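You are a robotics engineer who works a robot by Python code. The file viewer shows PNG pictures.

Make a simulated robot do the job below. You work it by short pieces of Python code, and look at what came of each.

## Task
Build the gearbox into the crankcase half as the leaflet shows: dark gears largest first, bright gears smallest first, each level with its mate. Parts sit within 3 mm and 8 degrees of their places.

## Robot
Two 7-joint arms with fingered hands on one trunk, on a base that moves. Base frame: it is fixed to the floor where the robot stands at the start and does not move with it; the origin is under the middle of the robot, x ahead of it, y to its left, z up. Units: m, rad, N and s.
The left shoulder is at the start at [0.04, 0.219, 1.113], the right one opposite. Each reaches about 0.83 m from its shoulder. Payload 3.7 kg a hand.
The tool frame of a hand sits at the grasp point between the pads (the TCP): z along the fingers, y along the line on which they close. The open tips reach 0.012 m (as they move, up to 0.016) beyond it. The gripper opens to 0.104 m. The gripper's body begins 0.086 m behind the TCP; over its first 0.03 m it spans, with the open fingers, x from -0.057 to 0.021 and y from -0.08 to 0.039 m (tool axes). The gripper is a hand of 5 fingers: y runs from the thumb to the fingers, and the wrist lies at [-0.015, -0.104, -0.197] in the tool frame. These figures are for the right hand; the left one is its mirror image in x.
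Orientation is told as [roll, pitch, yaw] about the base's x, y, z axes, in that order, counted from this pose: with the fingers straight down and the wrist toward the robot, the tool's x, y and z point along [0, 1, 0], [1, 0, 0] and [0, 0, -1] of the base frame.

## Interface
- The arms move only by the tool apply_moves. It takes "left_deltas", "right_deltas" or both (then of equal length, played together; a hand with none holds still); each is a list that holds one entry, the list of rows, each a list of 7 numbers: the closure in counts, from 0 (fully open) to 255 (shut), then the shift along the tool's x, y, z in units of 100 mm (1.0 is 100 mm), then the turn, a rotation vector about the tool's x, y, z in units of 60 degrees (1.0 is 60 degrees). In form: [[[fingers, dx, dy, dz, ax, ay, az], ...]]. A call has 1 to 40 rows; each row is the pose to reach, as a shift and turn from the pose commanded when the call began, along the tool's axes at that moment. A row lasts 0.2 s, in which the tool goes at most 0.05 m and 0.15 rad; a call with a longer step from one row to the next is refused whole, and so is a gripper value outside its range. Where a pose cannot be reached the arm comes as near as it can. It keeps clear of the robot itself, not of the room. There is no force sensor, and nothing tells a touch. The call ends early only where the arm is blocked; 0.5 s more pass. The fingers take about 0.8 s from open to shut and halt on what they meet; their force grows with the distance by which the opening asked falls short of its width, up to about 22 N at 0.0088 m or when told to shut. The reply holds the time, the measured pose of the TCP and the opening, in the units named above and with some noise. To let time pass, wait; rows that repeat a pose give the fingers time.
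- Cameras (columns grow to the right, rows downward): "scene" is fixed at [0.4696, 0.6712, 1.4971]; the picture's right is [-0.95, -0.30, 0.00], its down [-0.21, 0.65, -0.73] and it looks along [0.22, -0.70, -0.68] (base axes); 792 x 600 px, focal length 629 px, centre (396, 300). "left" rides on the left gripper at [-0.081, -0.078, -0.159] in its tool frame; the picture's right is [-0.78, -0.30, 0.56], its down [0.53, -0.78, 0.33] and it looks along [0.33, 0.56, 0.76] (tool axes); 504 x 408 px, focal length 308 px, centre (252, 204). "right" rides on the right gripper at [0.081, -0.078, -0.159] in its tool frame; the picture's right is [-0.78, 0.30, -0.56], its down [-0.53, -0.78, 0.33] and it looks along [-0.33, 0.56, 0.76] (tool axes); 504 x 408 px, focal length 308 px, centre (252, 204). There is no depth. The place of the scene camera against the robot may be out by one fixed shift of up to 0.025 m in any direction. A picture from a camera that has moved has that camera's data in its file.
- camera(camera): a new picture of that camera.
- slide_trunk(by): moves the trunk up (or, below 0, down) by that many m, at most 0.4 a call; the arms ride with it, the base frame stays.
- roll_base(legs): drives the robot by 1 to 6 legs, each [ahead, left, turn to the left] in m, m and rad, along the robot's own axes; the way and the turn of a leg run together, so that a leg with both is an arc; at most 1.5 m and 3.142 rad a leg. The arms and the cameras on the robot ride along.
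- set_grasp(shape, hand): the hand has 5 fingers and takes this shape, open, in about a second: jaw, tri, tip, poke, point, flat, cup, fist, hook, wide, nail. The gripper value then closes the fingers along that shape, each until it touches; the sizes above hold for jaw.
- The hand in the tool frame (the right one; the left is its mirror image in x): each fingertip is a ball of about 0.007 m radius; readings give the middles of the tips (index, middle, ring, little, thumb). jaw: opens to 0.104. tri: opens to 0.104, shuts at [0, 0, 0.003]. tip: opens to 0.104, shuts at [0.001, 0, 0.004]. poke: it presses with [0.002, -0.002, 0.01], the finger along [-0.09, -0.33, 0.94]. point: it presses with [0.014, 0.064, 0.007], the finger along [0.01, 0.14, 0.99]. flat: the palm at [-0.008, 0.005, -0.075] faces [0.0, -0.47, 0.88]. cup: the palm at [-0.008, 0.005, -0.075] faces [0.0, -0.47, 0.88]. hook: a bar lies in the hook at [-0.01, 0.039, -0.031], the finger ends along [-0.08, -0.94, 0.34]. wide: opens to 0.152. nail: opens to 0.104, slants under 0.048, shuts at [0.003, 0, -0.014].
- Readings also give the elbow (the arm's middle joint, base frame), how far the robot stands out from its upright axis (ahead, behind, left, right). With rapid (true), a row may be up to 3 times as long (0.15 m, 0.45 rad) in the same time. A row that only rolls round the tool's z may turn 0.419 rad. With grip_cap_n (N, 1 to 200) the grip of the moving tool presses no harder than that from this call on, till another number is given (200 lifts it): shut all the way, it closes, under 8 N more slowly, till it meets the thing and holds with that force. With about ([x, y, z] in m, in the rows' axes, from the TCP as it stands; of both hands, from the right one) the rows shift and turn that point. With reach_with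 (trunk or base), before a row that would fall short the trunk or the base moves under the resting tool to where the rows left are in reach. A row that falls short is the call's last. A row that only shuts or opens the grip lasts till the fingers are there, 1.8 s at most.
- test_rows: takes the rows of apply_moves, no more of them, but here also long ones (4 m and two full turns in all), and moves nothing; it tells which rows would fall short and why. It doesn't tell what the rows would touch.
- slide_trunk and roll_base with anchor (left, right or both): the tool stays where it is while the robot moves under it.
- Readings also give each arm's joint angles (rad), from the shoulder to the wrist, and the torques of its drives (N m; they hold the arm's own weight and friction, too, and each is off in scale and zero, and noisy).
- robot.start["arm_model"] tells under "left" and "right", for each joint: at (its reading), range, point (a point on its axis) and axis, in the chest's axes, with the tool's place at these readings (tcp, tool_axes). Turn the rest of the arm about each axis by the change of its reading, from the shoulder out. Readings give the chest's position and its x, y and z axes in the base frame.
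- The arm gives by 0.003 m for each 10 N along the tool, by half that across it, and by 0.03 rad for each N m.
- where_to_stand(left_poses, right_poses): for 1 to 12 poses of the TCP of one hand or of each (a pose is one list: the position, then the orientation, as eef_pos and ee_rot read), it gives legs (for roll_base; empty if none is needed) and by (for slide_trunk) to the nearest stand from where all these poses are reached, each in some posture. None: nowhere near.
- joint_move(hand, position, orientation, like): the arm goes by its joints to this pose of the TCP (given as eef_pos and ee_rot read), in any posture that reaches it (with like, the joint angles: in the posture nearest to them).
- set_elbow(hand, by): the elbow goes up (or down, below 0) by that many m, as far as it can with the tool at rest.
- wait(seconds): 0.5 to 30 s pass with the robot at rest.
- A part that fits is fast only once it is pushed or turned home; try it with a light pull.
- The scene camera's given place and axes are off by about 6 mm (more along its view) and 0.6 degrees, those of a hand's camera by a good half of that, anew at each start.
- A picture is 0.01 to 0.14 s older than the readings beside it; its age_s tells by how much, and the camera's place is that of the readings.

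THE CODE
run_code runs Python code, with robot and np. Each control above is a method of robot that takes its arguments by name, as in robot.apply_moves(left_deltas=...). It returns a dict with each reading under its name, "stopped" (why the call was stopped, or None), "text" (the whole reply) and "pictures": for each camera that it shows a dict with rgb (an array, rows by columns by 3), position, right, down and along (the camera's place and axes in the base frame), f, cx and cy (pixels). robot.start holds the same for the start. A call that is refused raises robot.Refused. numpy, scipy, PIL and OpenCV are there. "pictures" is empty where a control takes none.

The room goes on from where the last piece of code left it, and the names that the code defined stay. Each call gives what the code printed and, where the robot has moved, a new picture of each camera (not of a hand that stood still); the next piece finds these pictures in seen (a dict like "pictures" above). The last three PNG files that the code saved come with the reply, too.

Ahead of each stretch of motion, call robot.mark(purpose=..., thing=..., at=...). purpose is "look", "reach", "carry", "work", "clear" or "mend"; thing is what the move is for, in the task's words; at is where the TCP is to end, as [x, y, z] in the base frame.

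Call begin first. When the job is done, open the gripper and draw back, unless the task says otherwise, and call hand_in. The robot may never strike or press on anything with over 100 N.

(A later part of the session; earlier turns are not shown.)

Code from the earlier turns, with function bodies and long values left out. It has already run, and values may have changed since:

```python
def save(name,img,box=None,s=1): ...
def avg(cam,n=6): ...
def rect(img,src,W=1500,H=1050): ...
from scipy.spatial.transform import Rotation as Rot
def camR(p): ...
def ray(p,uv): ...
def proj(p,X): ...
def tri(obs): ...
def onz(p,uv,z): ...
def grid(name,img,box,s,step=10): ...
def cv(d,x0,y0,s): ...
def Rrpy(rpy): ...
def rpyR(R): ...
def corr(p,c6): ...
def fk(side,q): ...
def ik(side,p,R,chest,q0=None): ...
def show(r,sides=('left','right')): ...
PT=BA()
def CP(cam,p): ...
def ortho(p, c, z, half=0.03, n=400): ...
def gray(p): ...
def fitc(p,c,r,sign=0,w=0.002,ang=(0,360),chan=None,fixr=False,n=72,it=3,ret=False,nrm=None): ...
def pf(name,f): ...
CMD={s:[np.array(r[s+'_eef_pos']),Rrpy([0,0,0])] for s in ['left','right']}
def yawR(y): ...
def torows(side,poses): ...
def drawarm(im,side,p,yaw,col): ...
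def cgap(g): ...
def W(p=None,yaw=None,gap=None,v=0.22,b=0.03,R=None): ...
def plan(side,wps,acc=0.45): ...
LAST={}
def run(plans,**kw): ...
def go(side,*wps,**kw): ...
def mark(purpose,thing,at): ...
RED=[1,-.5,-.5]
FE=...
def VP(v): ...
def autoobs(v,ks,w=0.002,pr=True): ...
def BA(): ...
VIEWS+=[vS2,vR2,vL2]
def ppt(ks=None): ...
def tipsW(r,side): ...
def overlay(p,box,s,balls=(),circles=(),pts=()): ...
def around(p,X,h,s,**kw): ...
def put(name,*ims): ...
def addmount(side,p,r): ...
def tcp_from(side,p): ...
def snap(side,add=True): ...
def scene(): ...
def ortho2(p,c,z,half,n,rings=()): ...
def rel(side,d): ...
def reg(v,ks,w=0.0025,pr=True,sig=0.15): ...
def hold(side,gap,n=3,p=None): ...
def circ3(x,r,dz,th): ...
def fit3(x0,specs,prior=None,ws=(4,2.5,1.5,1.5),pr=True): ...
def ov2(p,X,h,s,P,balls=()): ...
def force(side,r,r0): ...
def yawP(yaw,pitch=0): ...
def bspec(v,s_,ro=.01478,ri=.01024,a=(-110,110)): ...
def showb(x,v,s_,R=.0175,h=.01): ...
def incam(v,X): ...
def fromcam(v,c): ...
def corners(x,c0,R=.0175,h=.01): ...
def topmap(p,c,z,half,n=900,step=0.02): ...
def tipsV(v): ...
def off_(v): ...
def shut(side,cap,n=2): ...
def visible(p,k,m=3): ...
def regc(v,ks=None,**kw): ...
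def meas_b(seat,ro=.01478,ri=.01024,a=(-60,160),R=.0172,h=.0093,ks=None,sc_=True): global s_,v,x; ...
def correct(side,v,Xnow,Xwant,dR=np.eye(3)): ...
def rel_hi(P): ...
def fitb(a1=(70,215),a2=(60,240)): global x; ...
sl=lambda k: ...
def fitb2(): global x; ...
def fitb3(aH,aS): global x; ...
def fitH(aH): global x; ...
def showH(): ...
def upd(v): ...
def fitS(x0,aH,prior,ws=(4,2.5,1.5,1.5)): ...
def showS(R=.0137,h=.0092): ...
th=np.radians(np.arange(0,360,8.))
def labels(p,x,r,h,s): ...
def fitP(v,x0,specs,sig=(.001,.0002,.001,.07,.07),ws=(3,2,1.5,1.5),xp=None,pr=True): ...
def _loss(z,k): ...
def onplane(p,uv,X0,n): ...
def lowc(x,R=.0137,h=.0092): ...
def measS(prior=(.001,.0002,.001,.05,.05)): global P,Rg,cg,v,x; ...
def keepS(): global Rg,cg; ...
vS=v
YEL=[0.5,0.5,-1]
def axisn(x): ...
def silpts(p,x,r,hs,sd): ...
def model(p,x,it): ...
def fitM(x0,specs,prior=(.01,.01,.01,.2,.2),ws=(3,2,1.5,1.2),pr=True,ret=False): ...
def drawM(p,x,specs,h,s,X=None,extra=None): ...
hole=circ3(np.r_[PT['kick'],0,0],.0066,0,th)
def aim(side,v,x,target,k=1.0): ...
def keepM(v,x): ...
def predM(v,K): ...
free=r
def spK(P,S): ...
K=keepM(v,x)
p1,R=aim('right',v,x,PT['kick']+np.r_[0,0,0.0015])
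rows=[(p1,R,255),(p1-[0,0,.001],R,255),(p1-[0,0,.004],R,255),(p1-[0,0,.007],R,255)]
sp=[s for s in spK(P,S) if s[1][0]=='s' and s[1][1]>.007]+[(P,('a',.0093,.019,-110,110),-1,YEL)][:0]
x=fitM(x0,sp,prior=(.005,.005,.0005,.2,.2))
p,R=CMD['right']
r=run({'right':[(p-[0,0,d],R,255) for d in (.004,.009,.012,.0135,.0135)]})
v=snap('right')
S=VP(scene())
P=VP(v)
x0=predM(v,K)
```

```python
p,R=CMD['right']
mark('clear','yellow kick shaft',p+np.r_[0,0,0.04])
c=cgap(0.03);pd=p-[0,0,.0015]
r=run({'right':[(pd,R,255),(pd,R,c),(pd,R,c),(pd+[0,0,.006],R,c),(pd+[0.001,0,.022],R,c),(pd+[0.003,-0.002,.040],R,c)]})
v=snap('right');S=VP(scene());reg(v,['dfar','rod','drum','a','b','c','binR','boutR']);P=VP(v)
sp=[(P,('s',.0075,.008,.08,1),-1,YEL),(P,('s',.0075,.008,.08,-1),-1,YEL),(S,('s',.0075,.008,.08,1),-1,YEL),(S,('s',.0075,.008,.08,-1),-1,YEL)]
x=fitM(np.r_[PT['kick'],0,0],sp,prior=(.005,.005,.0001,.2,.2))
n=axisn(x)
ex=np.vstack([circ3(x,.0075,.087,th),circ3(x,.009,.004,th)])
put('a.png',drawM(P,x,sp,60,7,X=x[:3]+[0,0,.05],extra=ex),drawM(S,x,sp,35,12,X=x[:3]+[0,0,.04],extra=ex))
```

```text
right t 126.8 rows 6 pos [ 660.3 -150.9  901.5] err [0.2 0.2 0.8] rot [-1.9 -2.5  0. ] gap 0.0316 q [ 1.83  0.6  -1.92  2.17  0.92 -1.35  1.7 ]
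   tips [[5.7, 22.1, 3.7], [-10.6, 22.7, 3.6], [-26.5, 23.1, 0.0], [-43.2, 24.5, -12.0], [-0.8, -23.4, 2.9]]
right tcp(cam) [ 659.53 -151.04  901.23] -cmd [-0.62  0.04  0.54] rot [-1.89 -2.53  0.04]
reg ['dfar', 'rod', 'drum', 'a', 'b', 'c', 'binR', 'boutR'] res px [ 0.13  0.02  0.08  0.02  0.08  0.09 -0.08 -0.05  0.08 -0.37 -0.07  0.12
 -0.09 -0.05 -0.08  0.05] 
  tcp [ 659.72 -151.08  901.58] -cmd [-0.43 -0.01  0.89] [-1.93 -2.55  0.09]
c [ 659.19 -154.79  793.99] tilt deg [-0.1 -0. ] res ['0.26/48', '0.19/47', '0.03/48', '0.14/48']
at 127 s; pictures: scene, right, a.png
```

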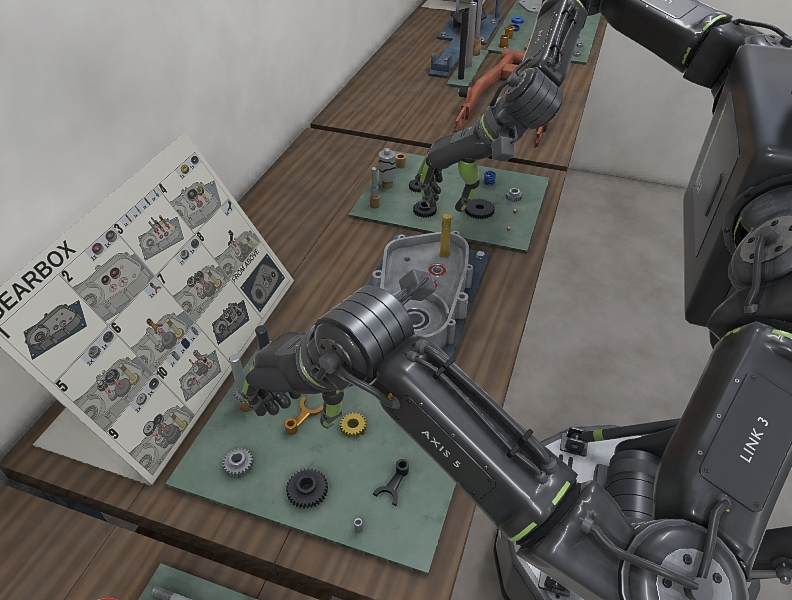

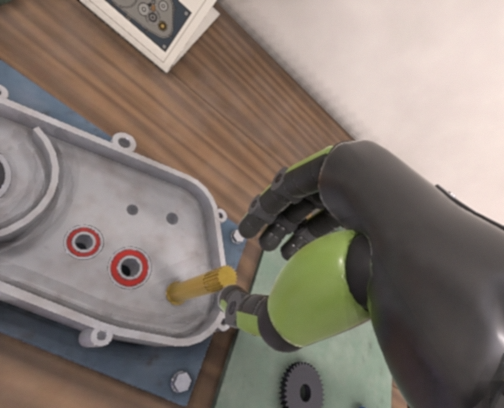

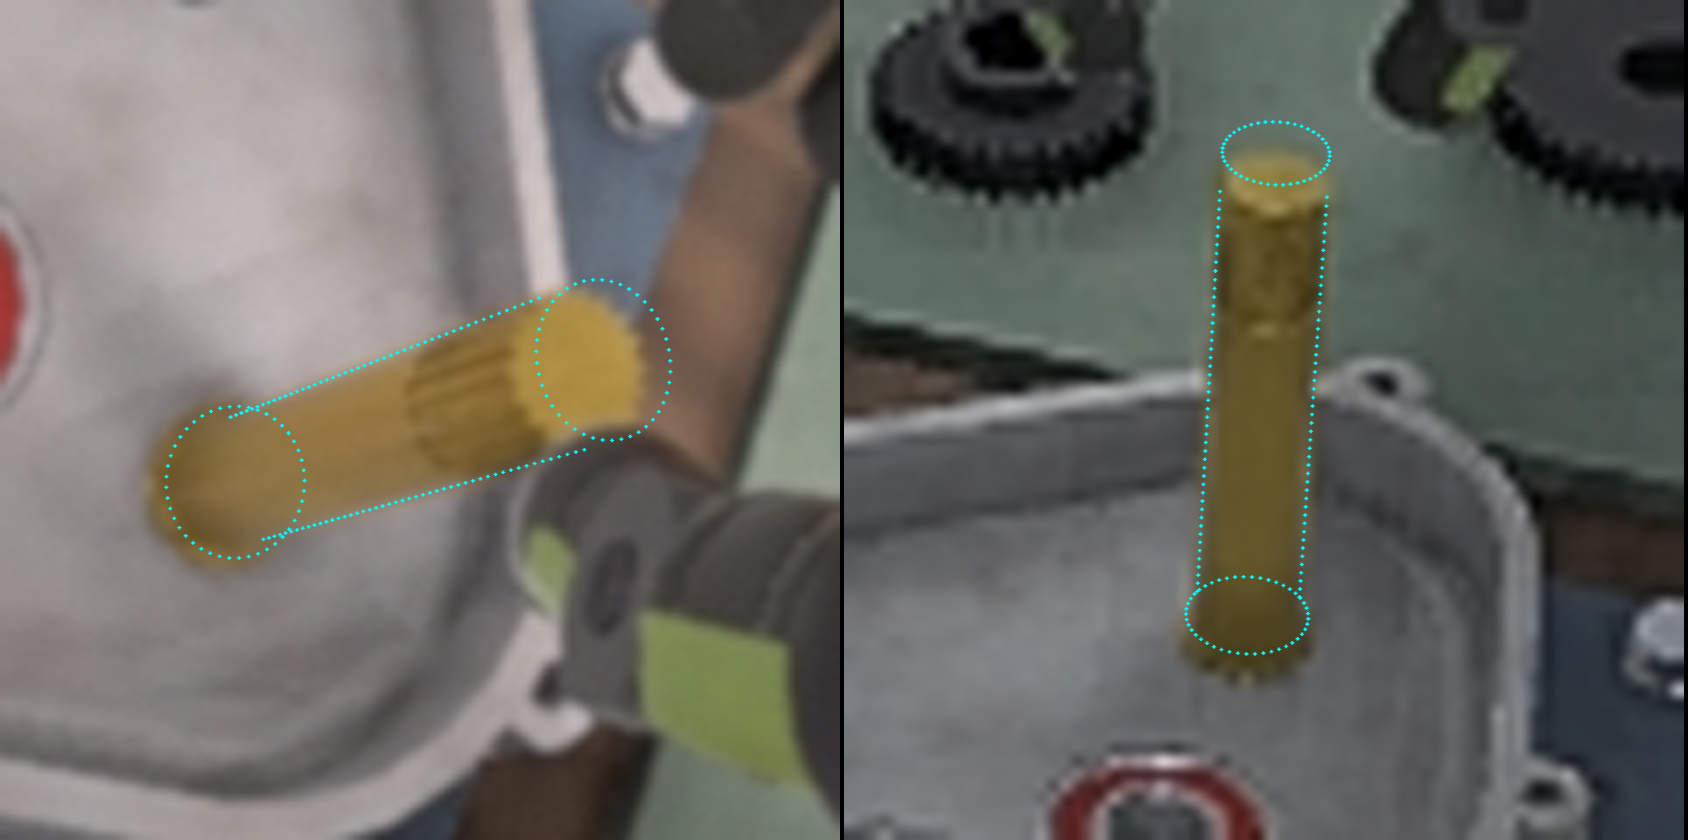

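```python
VIEWS.append(v);vKick=v
ot=PT['outtop'];rt=PT['rodtop']
Ry=yawR(-30)
preL=np.r_[(ot-Ry@np.r_[0.0025,0.001,0])[:2]-np.r_[0,0.002],0.888]
preR=np.r_[rt[0]-0.001,rt[1]+0.0025,0.884]
mark('reach','dark output shaft',np.r_[preL[:2],0.845])
pL=plan('left',[W((0.825,0.19,0.912),yaw=-29,gap=0.036,v=0.2,b=0.02),W(preL,yaw=-30,v=0.12)])
pR=plan('right',[W((0.70,-0.18,0.915),v=0.2,b=0.03),W((0.82,-0.275,0.90),yaw=0,v=0.2,b=0.02),W(preR,v=0.12)])
r=run({'left':pL,'right':pR})
vl=snap('left');vr=snap('right');s_=scene();S=VP(s_)
put('a.png',around(VP(vl),ot-np.r_[0,0,.03],100,4,circles=[(ot,.0075),(np.r_[ot[:2],.7714],.012)]),around(VP(vr),rt-np.r_[0,0,.03],100,4,circles=[(rt,.0045),(np.r_[rt[:2],.7714],.01)]))
```

```text
left t 128.8 rows 8 pos [842.2 163.4 888.7] err [-1.7  0.5  0.7] rot [  0.1   0.1 -29.8] gap 0.0379 q [ 1.06  0.57 -0.69  1.28  1.03 -1.3  -0.12]
   tips [[-6.1, 24.2, 3.7], [10.9, 26.6, 3.9], [27.1, 25.0, -0.1], [42.9, 27.6, -12.4], [0.4, -26.2, 2.9]]
right t 128.8 rows 8 pos [ 836.9 -286.3  883.7] err [ 0.7 -0.6 -0.3] rot [-0.2  0.2  0.3] gap 0.0316 q [ 1.74  0.71 -1.93  1.44  1.21 -0.88  0.93]
   tips [[5.7, 22.1, 3.7], [-10.6, 22.7, 3.6], [-26.5, 23.1, 0.0], [-43.2, 24.5, -12.0], [-0.8, -23.4, 2.9]]
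left tcp(cam) [841.81 164.26 887.97] -cmd [-2.05  1.32 -0.03] rot [  0.04   0.09 -29.88]
right tcp(cam) [ 837.26 -285.41  883.08] -cmd [ 1.09  0.32 -0.92] rot [-0.19  0.22  0.38]
at 129 s; pictures: scene, right, left, a.png
```

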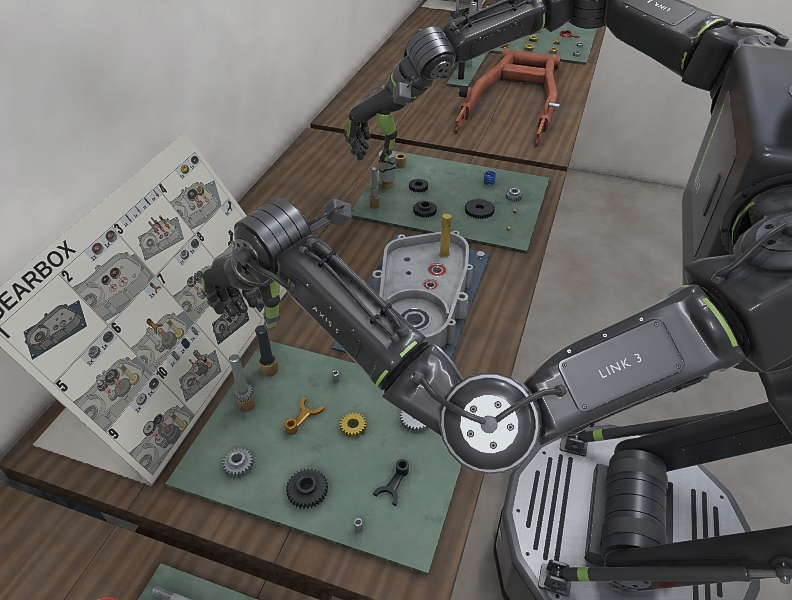

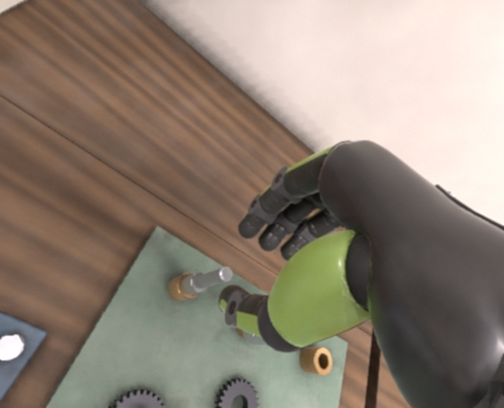

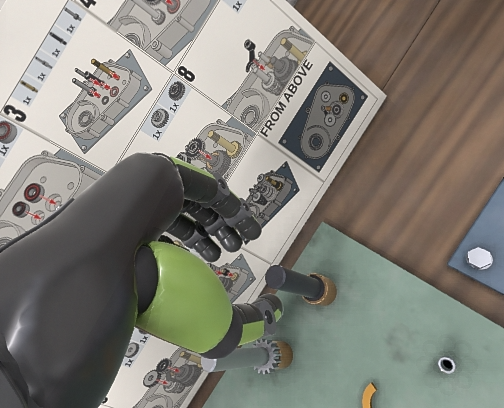

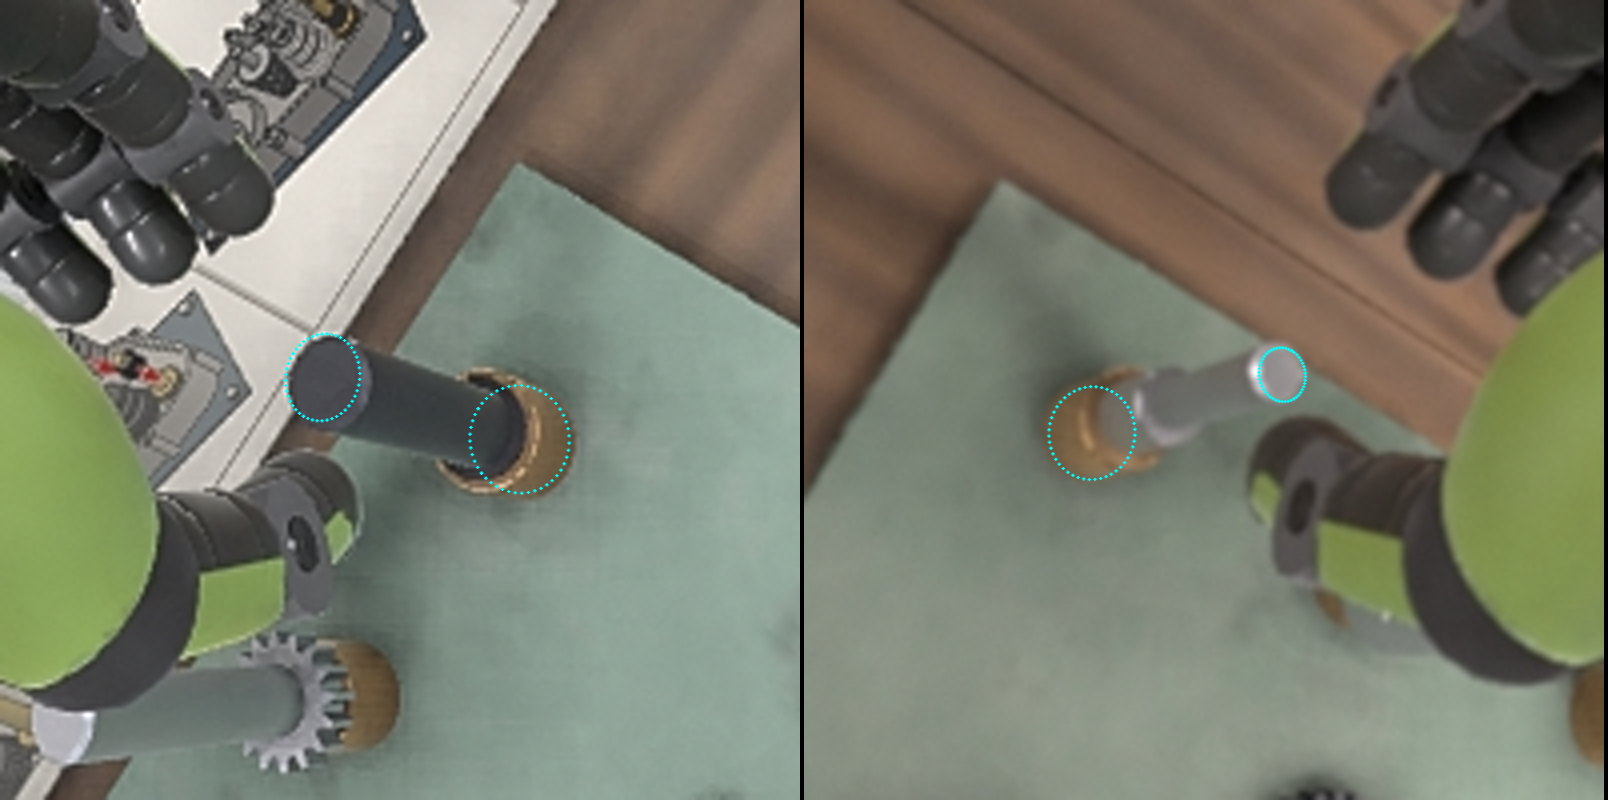

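```python
P=VP(vl);print(LAST['r']['left_elbow'] if 'left_elbow' in LAST['r'] else [k for k in LAST['r'] if 'elbow' in k])
put('a.png',*[around(P,PT[k],16,12,pts=[PT[k]]) for k in ['outtop','intop','dow1','FL','mL1']])
for k in ['outtop','intop','dow1','FL','mL1']: print(k,proj(P,PT[k]).round(1),proj(P,PT[k]).round()-16)
save('b.png',P['rgb'],(0,0,200,170),6)
```

```text
[0.4891, 0.3206, 0.9942]
outtop [273.5 275.2] [258. 259.]
intop [207.8 357.2] [192. 341.]
dow1 [445.3 363.7] [429. 348.]
FL [477.7 256.9] [462. 241.]
mL1 [321.1 220.7] [305. 205.]
at 129 s; pictures: a.png, b.png
```

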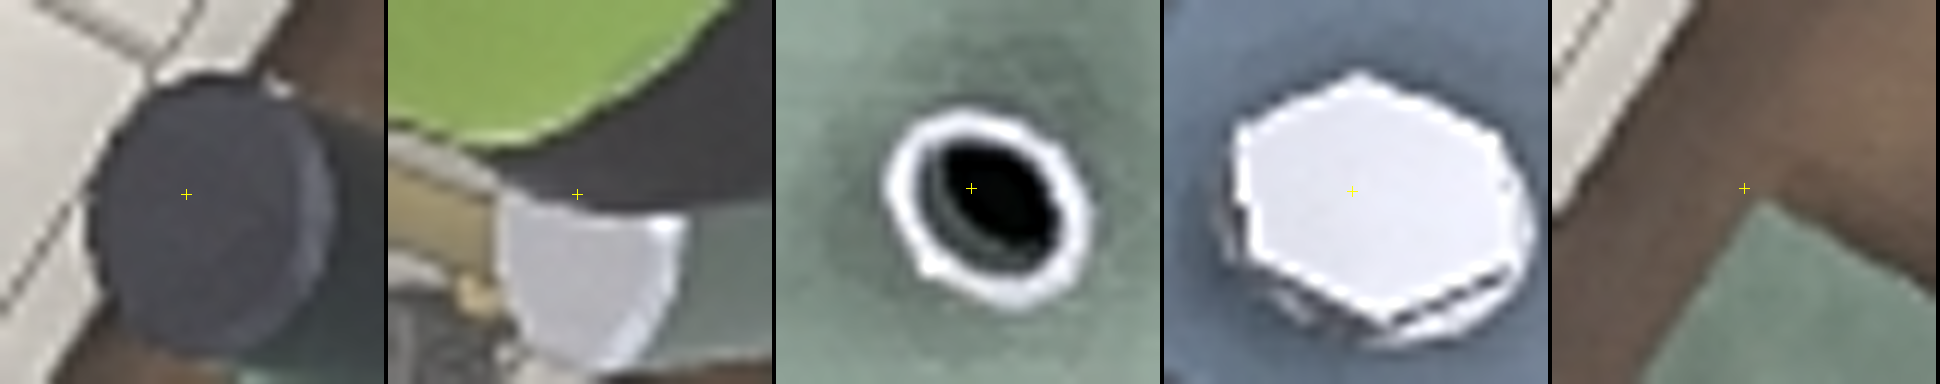

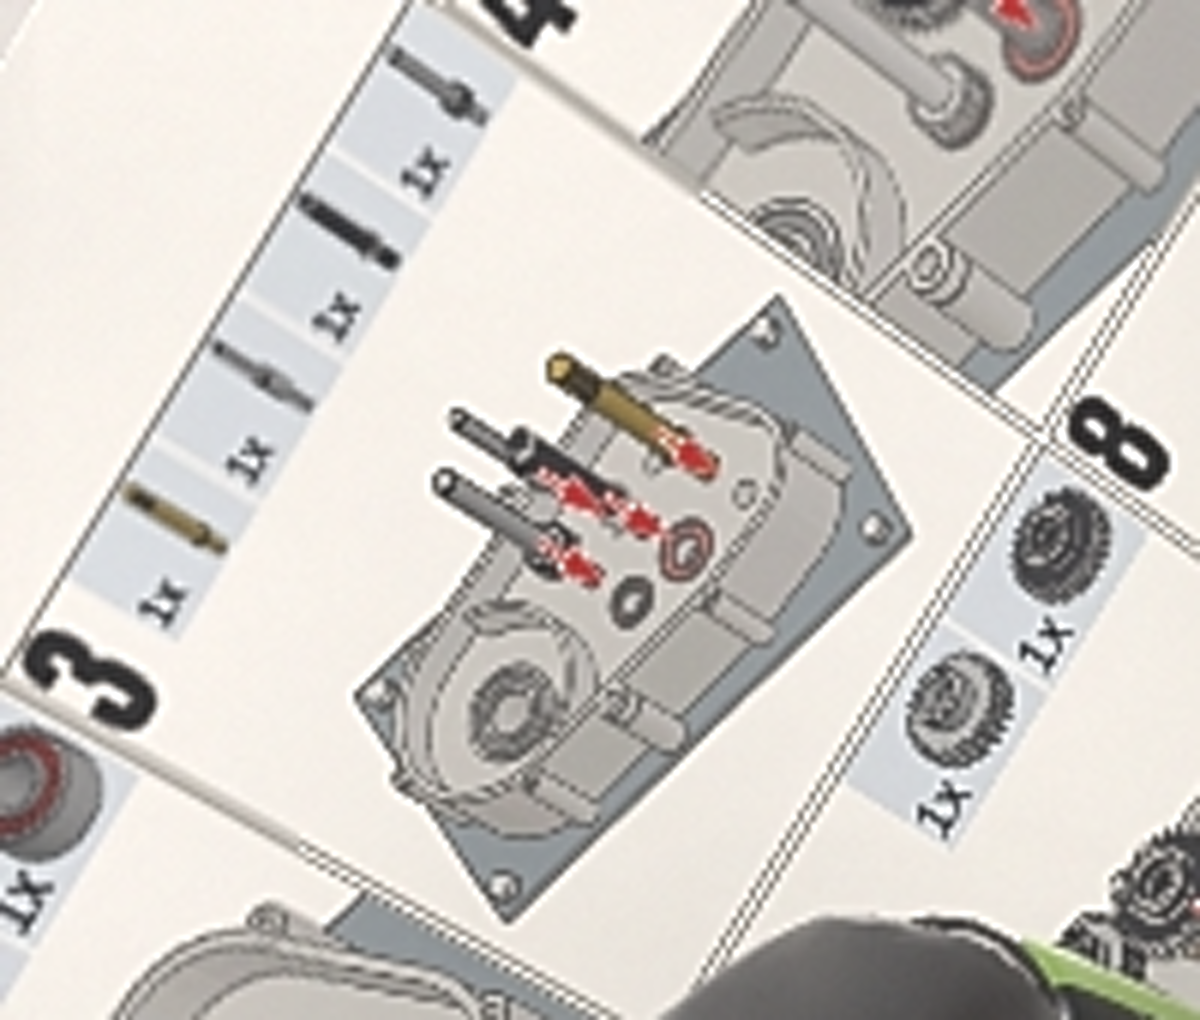

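```python
vl['obs'].update(outtop=np.array([274.3,276.7]),dow1=np.array([446.6,365.4]),FL=np.array([479.5,257.5]),mL1=np.array([322.5,221.6]),intop=np.array([207.7,361.8]))
VIEWS.append(vl);VIEWS.append(vS)
for w in (vKick,):
    for k in ('binR','boutR'): w['obs'].pop(k,None)
old={k:PT[k].copy() for k in PT}
BA();d=np.mean([PT[k]-old[k] for k in ['sin','sout','kick','rod','drum']],0);print('shift',d*1000)
for k in ('binR','boutR'): PT[k]=old[k]+d
ppt(['sin','sout','kick','rod','drum','outtop','intop','dow1','rodtop','Y','B4','D1'])
S=VP(s_);P=VP(vr);vr['dp']=np.zeros(6);upd(vr);rt=PT['rodtop']
f=fitc(P,rt,.0045,0,0.002,ang=[(-170,30)],ret=True);pf('top',f);print('in tool',(vr['R2'].T@(f[0]-vr['t2'])*1000).round(1))
put('a.png',around(P,rt-[0,0,.02],40,10,circles=[(f[0],f[1])]))
```

```text
rms 0.51 {'scene': [-10.1, 14.0, -17.5, -4.2, -6.9, -0.9], 'left': [-1.9, -4.2, -0.2, 2.7, 1.5, 1.2], 'right': [2.3, -0.6, 4.7, -1.3, -4.3, -0.2]}
dp rms [0.36 0.29 0.39 0.68 0.98 0.66]
shift [-0.12124377  0.06049607 -0.05991527]
sin [661.  -69.5 794. ]; sout [ 660.1 -109.4  793.9]; kick [ 659.3 -154.3  793.9]; rod [704.7 -86.3 794. ]; drum [ 718.  -120.6  794. ]; outtop [845.8 166.8 860.9]; intop [847.  237.  874.5]; dow1 [743.  154.8 789.8]; rodtop [ 837.  -288.1  856.5]; Y [689.3 225.  780.8]; B4 [610.  185.6 780.8]; D1 [ 633.4 -334.3  780.6]
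top [ 837.14 -287.3   856.46] d=9.85 e=0.11
in tool [-1.8 -0.  26.6]
at 129 s; pictures: a.png
```

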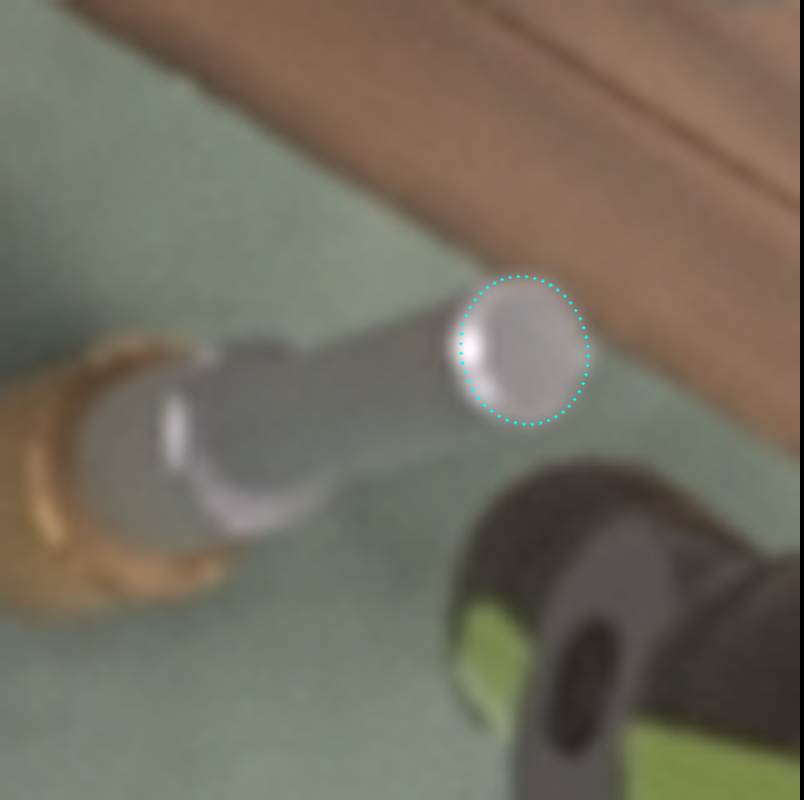

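```python
rtop=f[0].copy()
p=rel('right',rtop-vr['t2']-np.r_[0.0015,-0.0028,0.0155])
mark('reach','fork rod',p)
r=go('right',W(p,gap=0.020,v=0.08))
v=snap('right');v['dp']=np.zeros(6);upd(v);P=VP(v)
f=fitc(P,rtop,.0049,0,0.002,ang=[(-170,30)],ret=True,fixr=True);pf('top',f);print('in tool',(v['R2'].T@(f[0]-v['t2'])*1000).round(1))
put('a.png',around(P,v['t2'],60,7,circles=[(f[0],f[1])],pts=tipsV(v)))
```

```text
right t 130.7 rows 4 pos [ 835.3 -284.8  841.1] err [ 0.8  0.  -0.8] rot [-0.2  0.1  0.2] gap 0.0182 q [ 1.66  0.7  -1.94  1.44  1.12 -0.83  1.  ]
   tips [[5.6, 17.2, 3.9], [-10.1, 17.4, 3.7], [-26.8, 18.1, -0.5], [-43.0, 19.5, -11.8], [0.4, -18.0, 3.1]]
right tcp(cam) [ 832.75 -284.52  840.86] -cmd [-1.8   0.3  -1.02] rot [-0.24  0.13  0.32]
top [ 835.06 -288.14  856.46] d=9.80 e=0.12
in tool [ -3.7   2.3 -15.6]
at 131 s; pictures: scene, right, a.png
```

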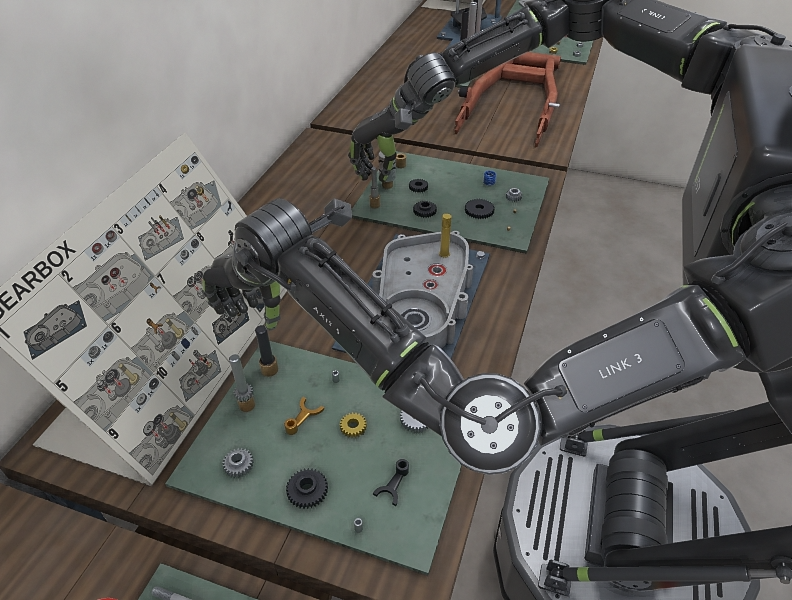

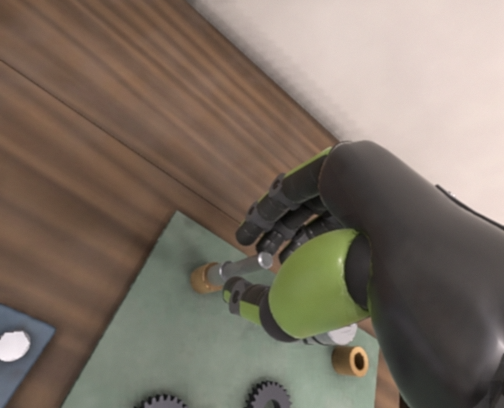

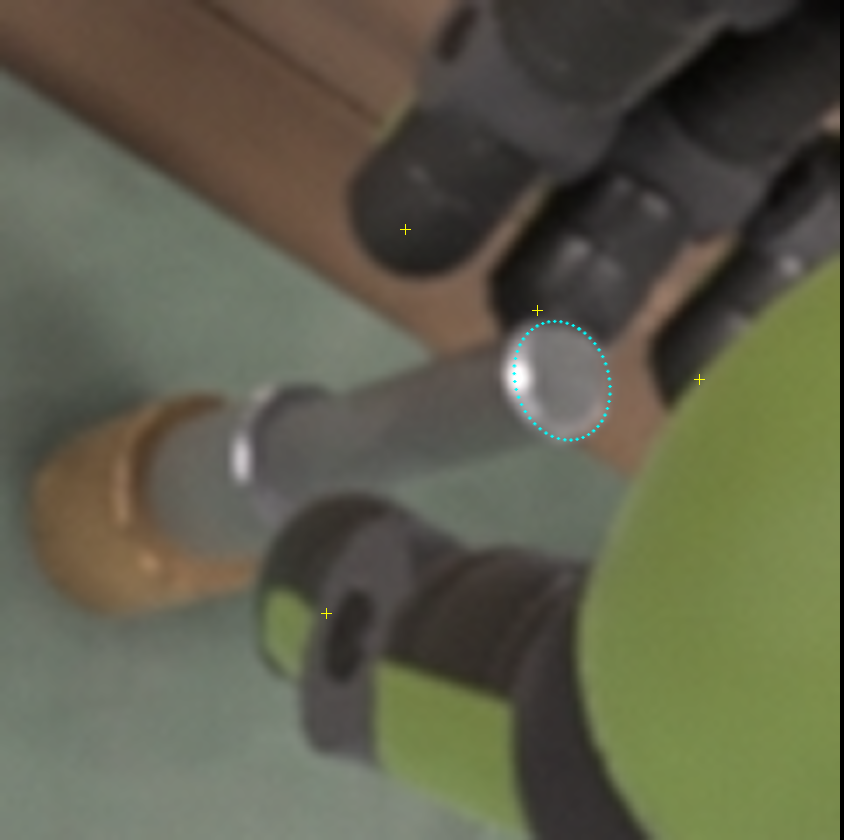

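```python
p=rel('right',[0,-0.0006,0]);R=CMD['right'][1]
r=run({'right':[(p,R,cgap(0.014)),(p,R,255)]},grip_cap_n=6)
v=snap('right');v['dp']=np.zeros(6);upd(v);P=VP(v)
f=fitc(P,f[0],.0049,0,0.003,ang=[(-170,30)],ret=True,fixr=True);pf('top',f);print('in tool',(v['R2'].T@(f[0]-v['t2'])*1000).round(1))
put('a.png',around(P,v['t2'],60,7,circles=[(f[0],f[1])],pts=tipsV(v)))
```

```text
right t 132.4 rows 2 pos [ 835.4 -285.4  841.8] err [ 0.9  0.  -0.1] rot [-0.2  0.1  0.3] gap 0.0003 q [ 1.66  0.7  -1.94  1.44  1.12 -0.83  1.  ]
   tips [[5.7, 6.5, 3.9], [-11.3, 9.2, 5.0], [-27.4, 2.9, 1.1], [-43.1, 5.3, -11.9], [1.0, -9.7, 2.5]]
right tcp(cam) [ 833.07 -285.06  840.89] -cmd [-1.47  0.36 -0.99] rot [-0.26  0.15  0.34]
top [ 834.51 -288.56  856.46] d=9.80 e=0.25
in tool [ -3.6   1.4 -15.6]
at 132 s; pictures: scene, right, a.png
```

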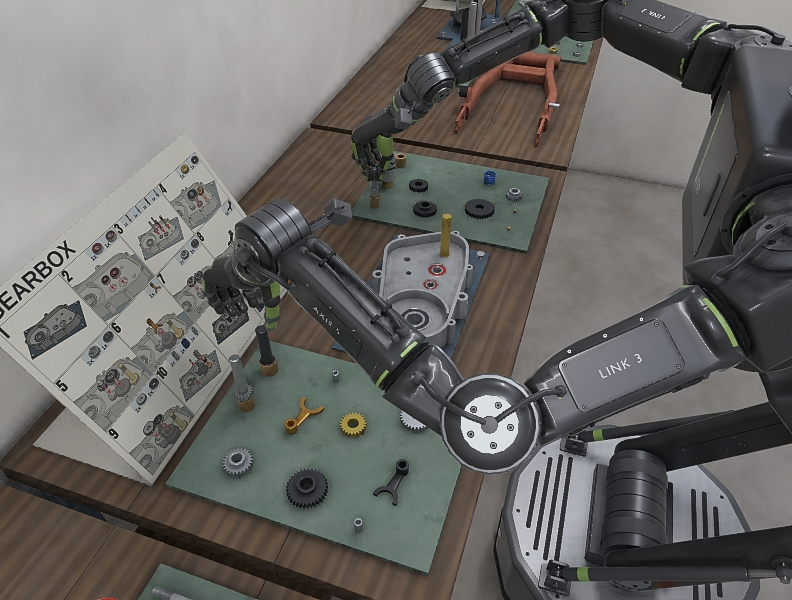

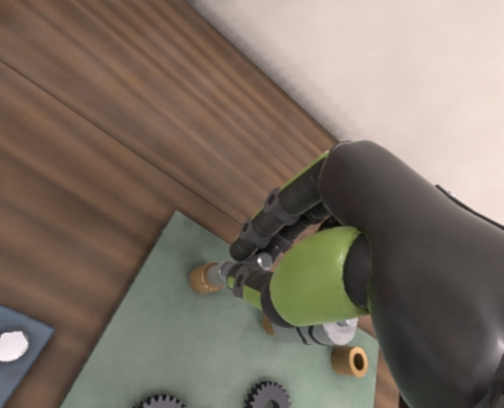

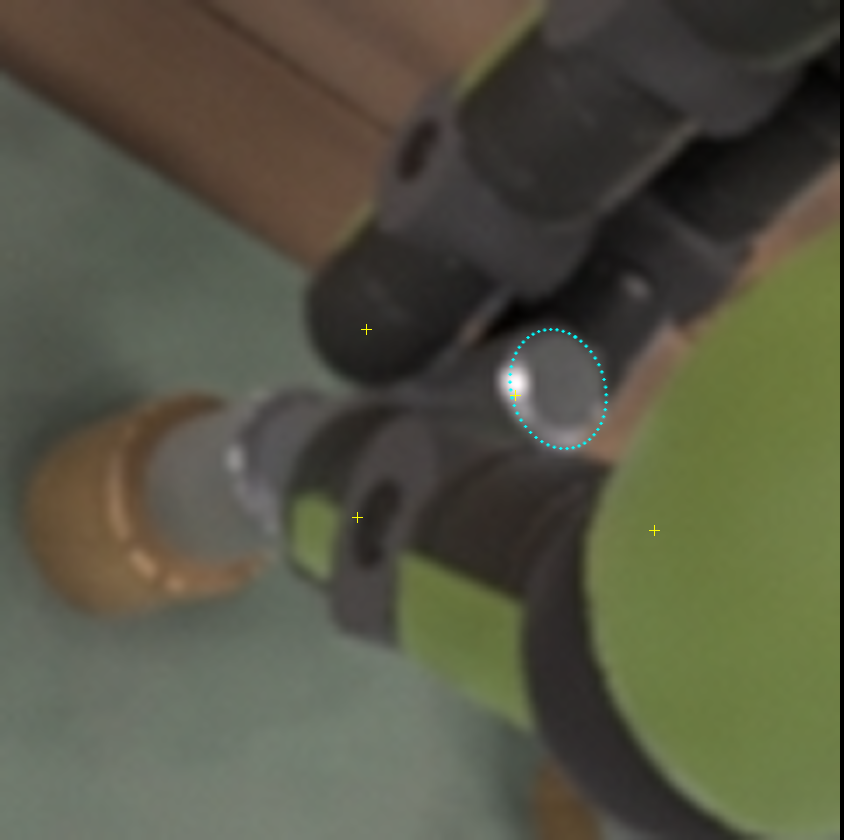

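```python
tg=np.r_[PT['rod'][:2]-np.r_[0.0014,-0.0033]-np.r_[0.0005,-0.0003],0.8745]
mark('carry','fork rod',np.r_[tg[:2],0.848])
r=go('right',W(rel('right',[0,0,0.028]),v=0.07))
v=snap('right');v['dp']=np.zeros(6);upd(v);P=VP(v);S=VP(scene())
put('a.png',around(P,v['t2']-[0,0,.02],60,7,pts=tipsV(v)),around(S,v['t2']-[0,0,.03],35,12))
```

```text
right t 133.5 rows 3 pos [ 833.9 -285.2  869.7] err [-0.6  0.2 -0.2] rot [-0.1  0.1  0.3] gap 0.0003 q [ 1.72  0.71 -1.95  1.46  1.18 -0.87  0.96]
   tips [[6.0, 5.0, 2.9], [-11.1, 8.1, 4.8], [-27.6, 2.1, 1.2], [-42.7, 3.8, -12.3], [2.0, -7.6, 1.6]]
right tcp(cam) [ 834.26 -284.71  867.98] -cmd [-0.28  0.72 -1.9 ] rot [-0.11  0.16  0.3 ]
at 134 s; pictures: scene, right, a.png
```

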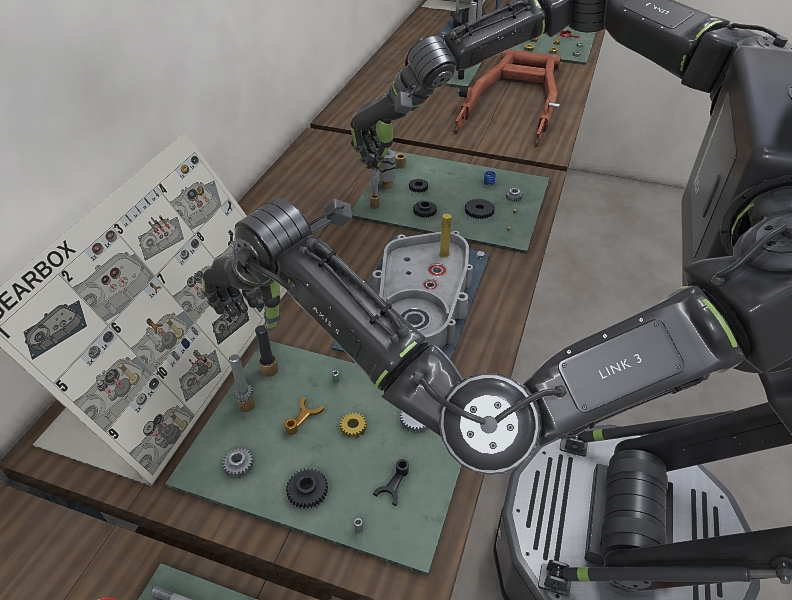

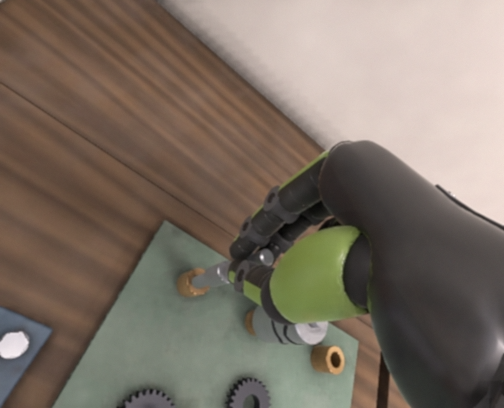

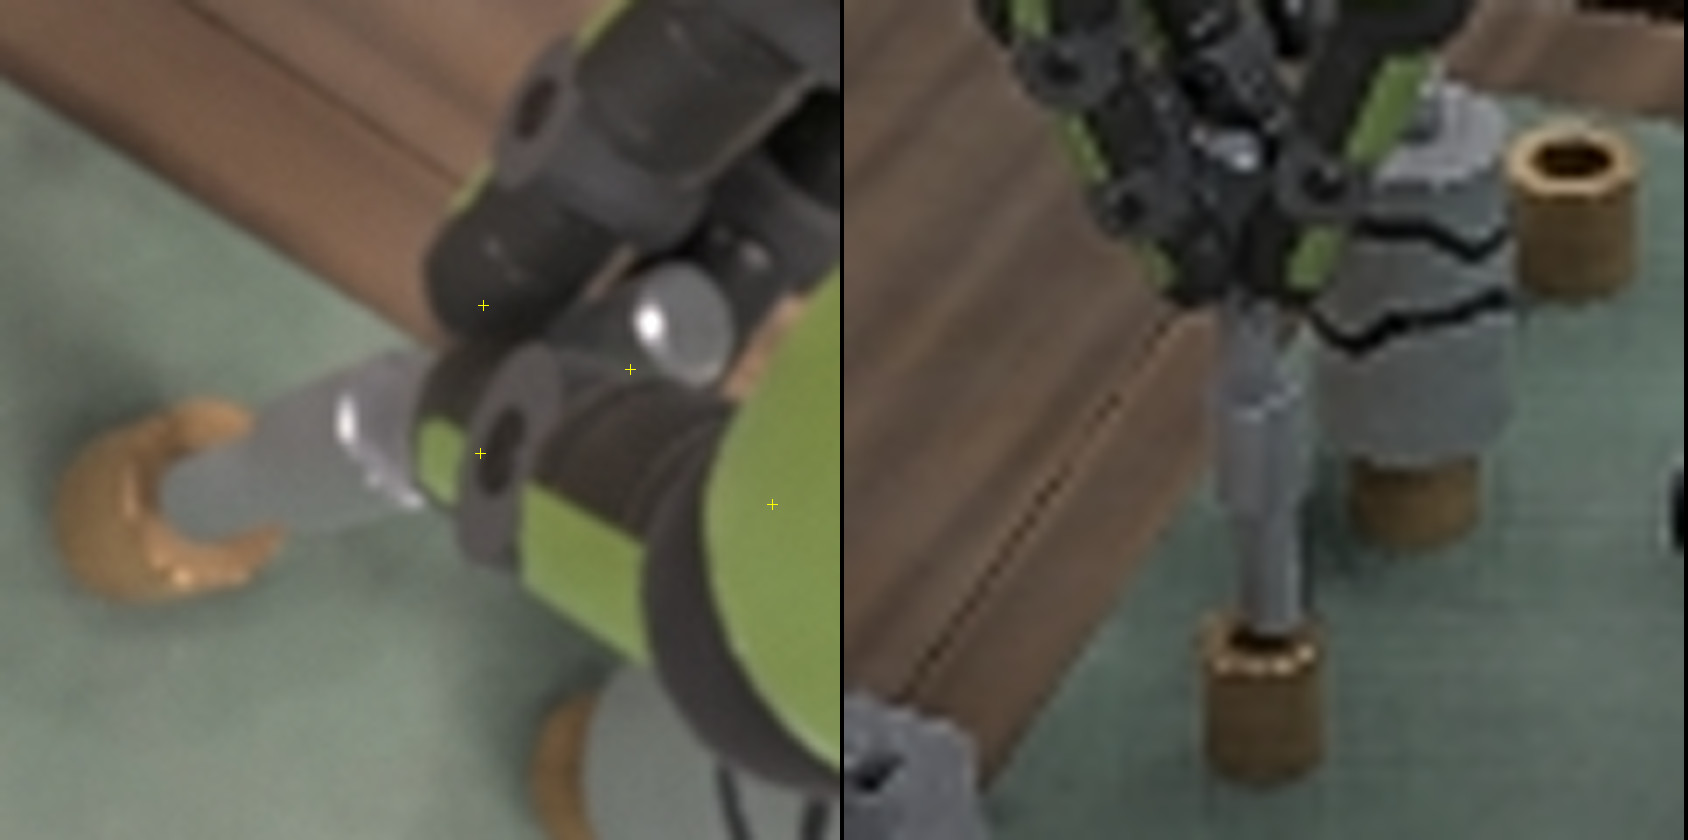

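```python
r=go('right',W((0.826,-0.27,0.897),v=0.15,b=0.015),W(tg+np.r_[0.012,-0.016,0.024],v=0.22,b=0.02),W(tg,v=0.1));free=r
RF=['dfar','drum','a','b','c','binR','boutR','dnear']
v=snap('right');S=VP(scene());regc(v,['dfar','dnear','c','binR','boutR','f']);P=VP(v)
hole=circ3(np.r_[PT['rod'],0,0],.0048,0,th)
put('a.png',ov2(P,PT['rod']+[0,0,.025],45,9,hole),ov2(S,PT['rod']+[0,0,.035],35,12,hole))
```

```text
right t 136.3 rows 9 pos [703.4 -82.6 875.2] err [0.6 0.1 0.7] rot [-0.2  0.1  0.2] gap 0.0002 q [ 1.74  0.37 -1.9   1.87  0.97 -1.27  1.66]
   tips [[6.3, 4.8, 3.9], [-10.3, 9.8, 4.3], [-27.6, 1.5, 0.7], [-42.7, 3.8, -12.3], [1.1, -7.3, 3.1]]
right tcp(cam) [704.53 -82.94 875.15] -cmd [ 1.72 -0.2   0.65] rot [-0.27  0.13  0.23]
reg ['dfar', 'binR', 'boutR', 'f'] res px [-0.05  0.11 -0.01 -0.14  0.04  0.07  0.01 -0.03] 
  tcp [704.66 -82.65 874.65] -cmd [1.85 0.1  0.15] [-0.22  0.14  0.19]
at 136 s; pictures: scene, right, a.png
```

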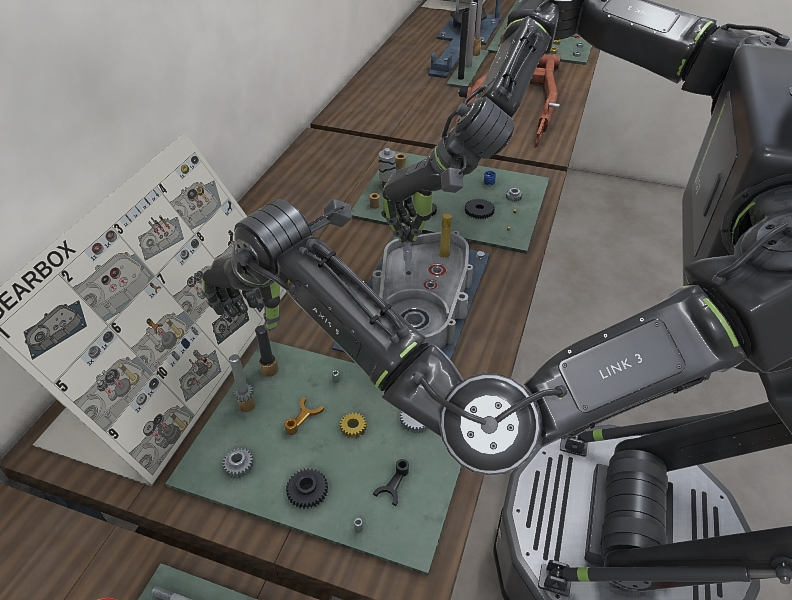

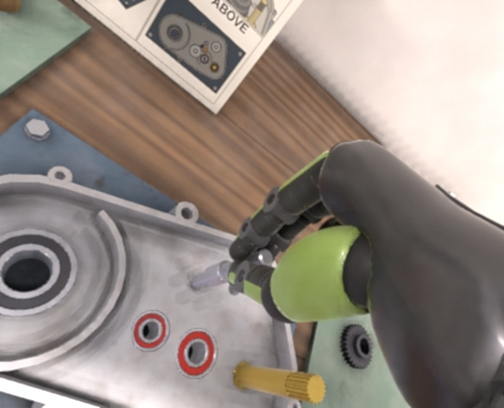

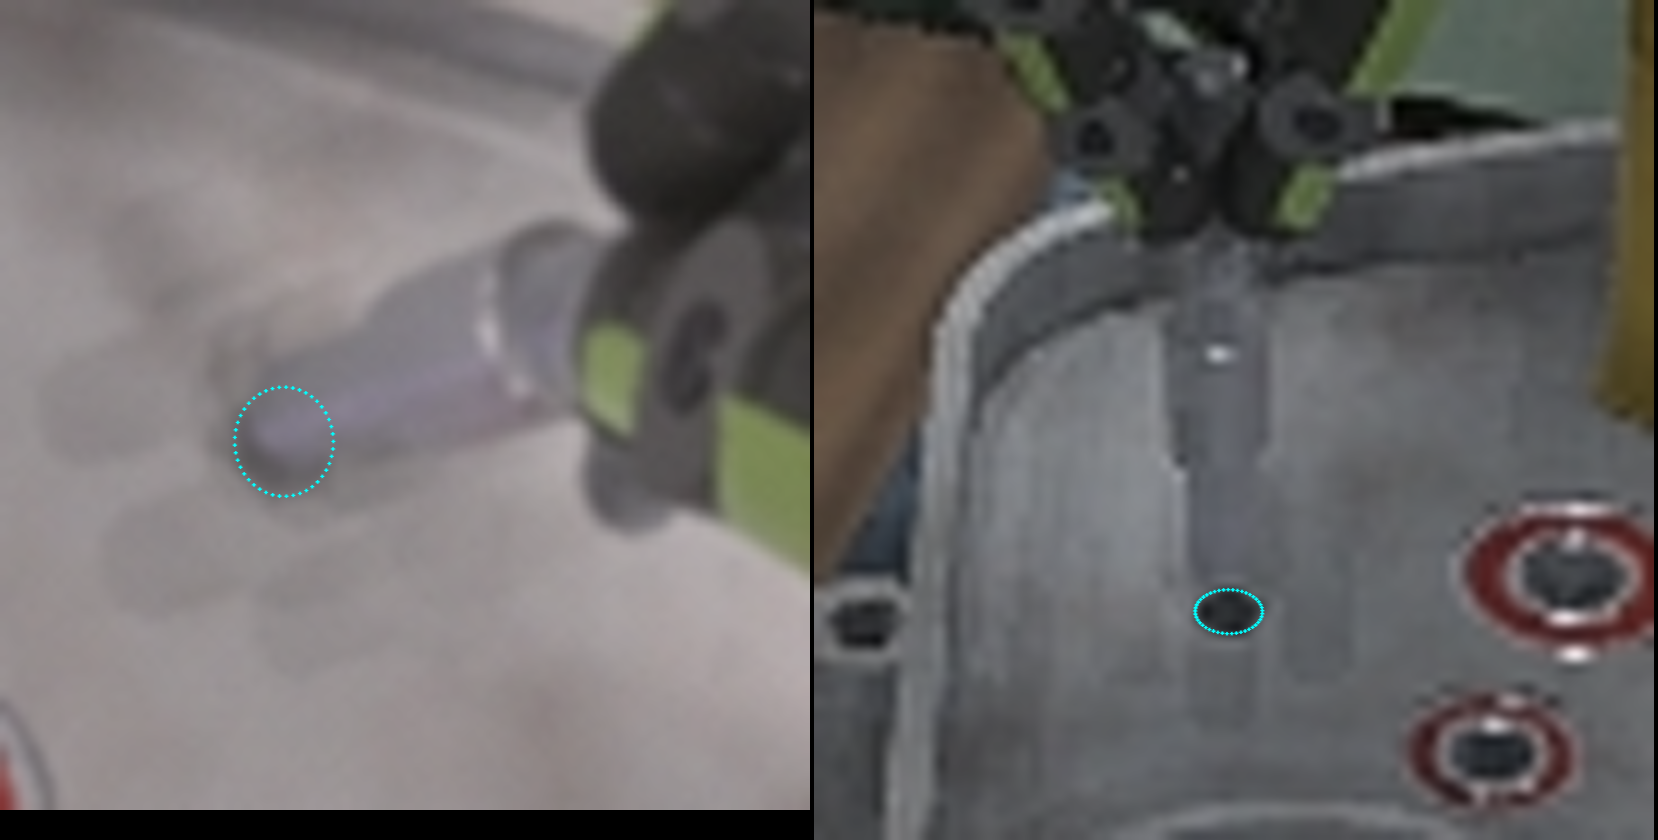

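```python
def avgpic(p,cam,n=6):
    q=dict(p);q['rgb']=np.mean([p['rgb'].astype(np.float32)]+[robot.camera(camera=cam)['pictures'][cam]['rgb'].astype(np.float32) for _ in range(n)],0);return q
def enh(p,X,h,s,ch,lo=None,hi=None):
    im=p['rgb'].astype(np.float32)@np.array(ch,np.float32);u=proj(p,X).round().astype(int)
    c=im[max(u[1]-h,0):u[1]+h,max(u[0]-h,0):u[0]+h];a,b=np.percentile(c,[3,98]) if lo is None else (lo,hi)
    q=dict(p);q['rgb']=np.repeat(np.clip((im-a)/(b-a)*255,0,255).astype(np.uint8)[...,None],3,2);return q
Pa=avgpic(P,'right');Sa=avgpic(S,'scene')
print(np.abs(Pa['rgb']-P['rgb']).mean(),np.abs(Sa['rgb']-S['rgb']).mean())
BLU=[-1,0,1]
X=PT['rod']+[0,0,.02]
put('a.png',ov2(enh(Pa,X,30,1,BLU),X,30,13,hole),ov2(enh(Sa,X,22,1,BLU),X,22,18,hole))
put('b.png',ov2(enh(Pa,X,30,1,[.3,.4,.3],90,175),X,30,13,hole),ov2(enh(Sa,X,22,1,[.3,.4,.3],60,140),X,22,18,hole))
```

```text
6.136061 0.56365436
at 136 s; pictures: a.png, b.png
```

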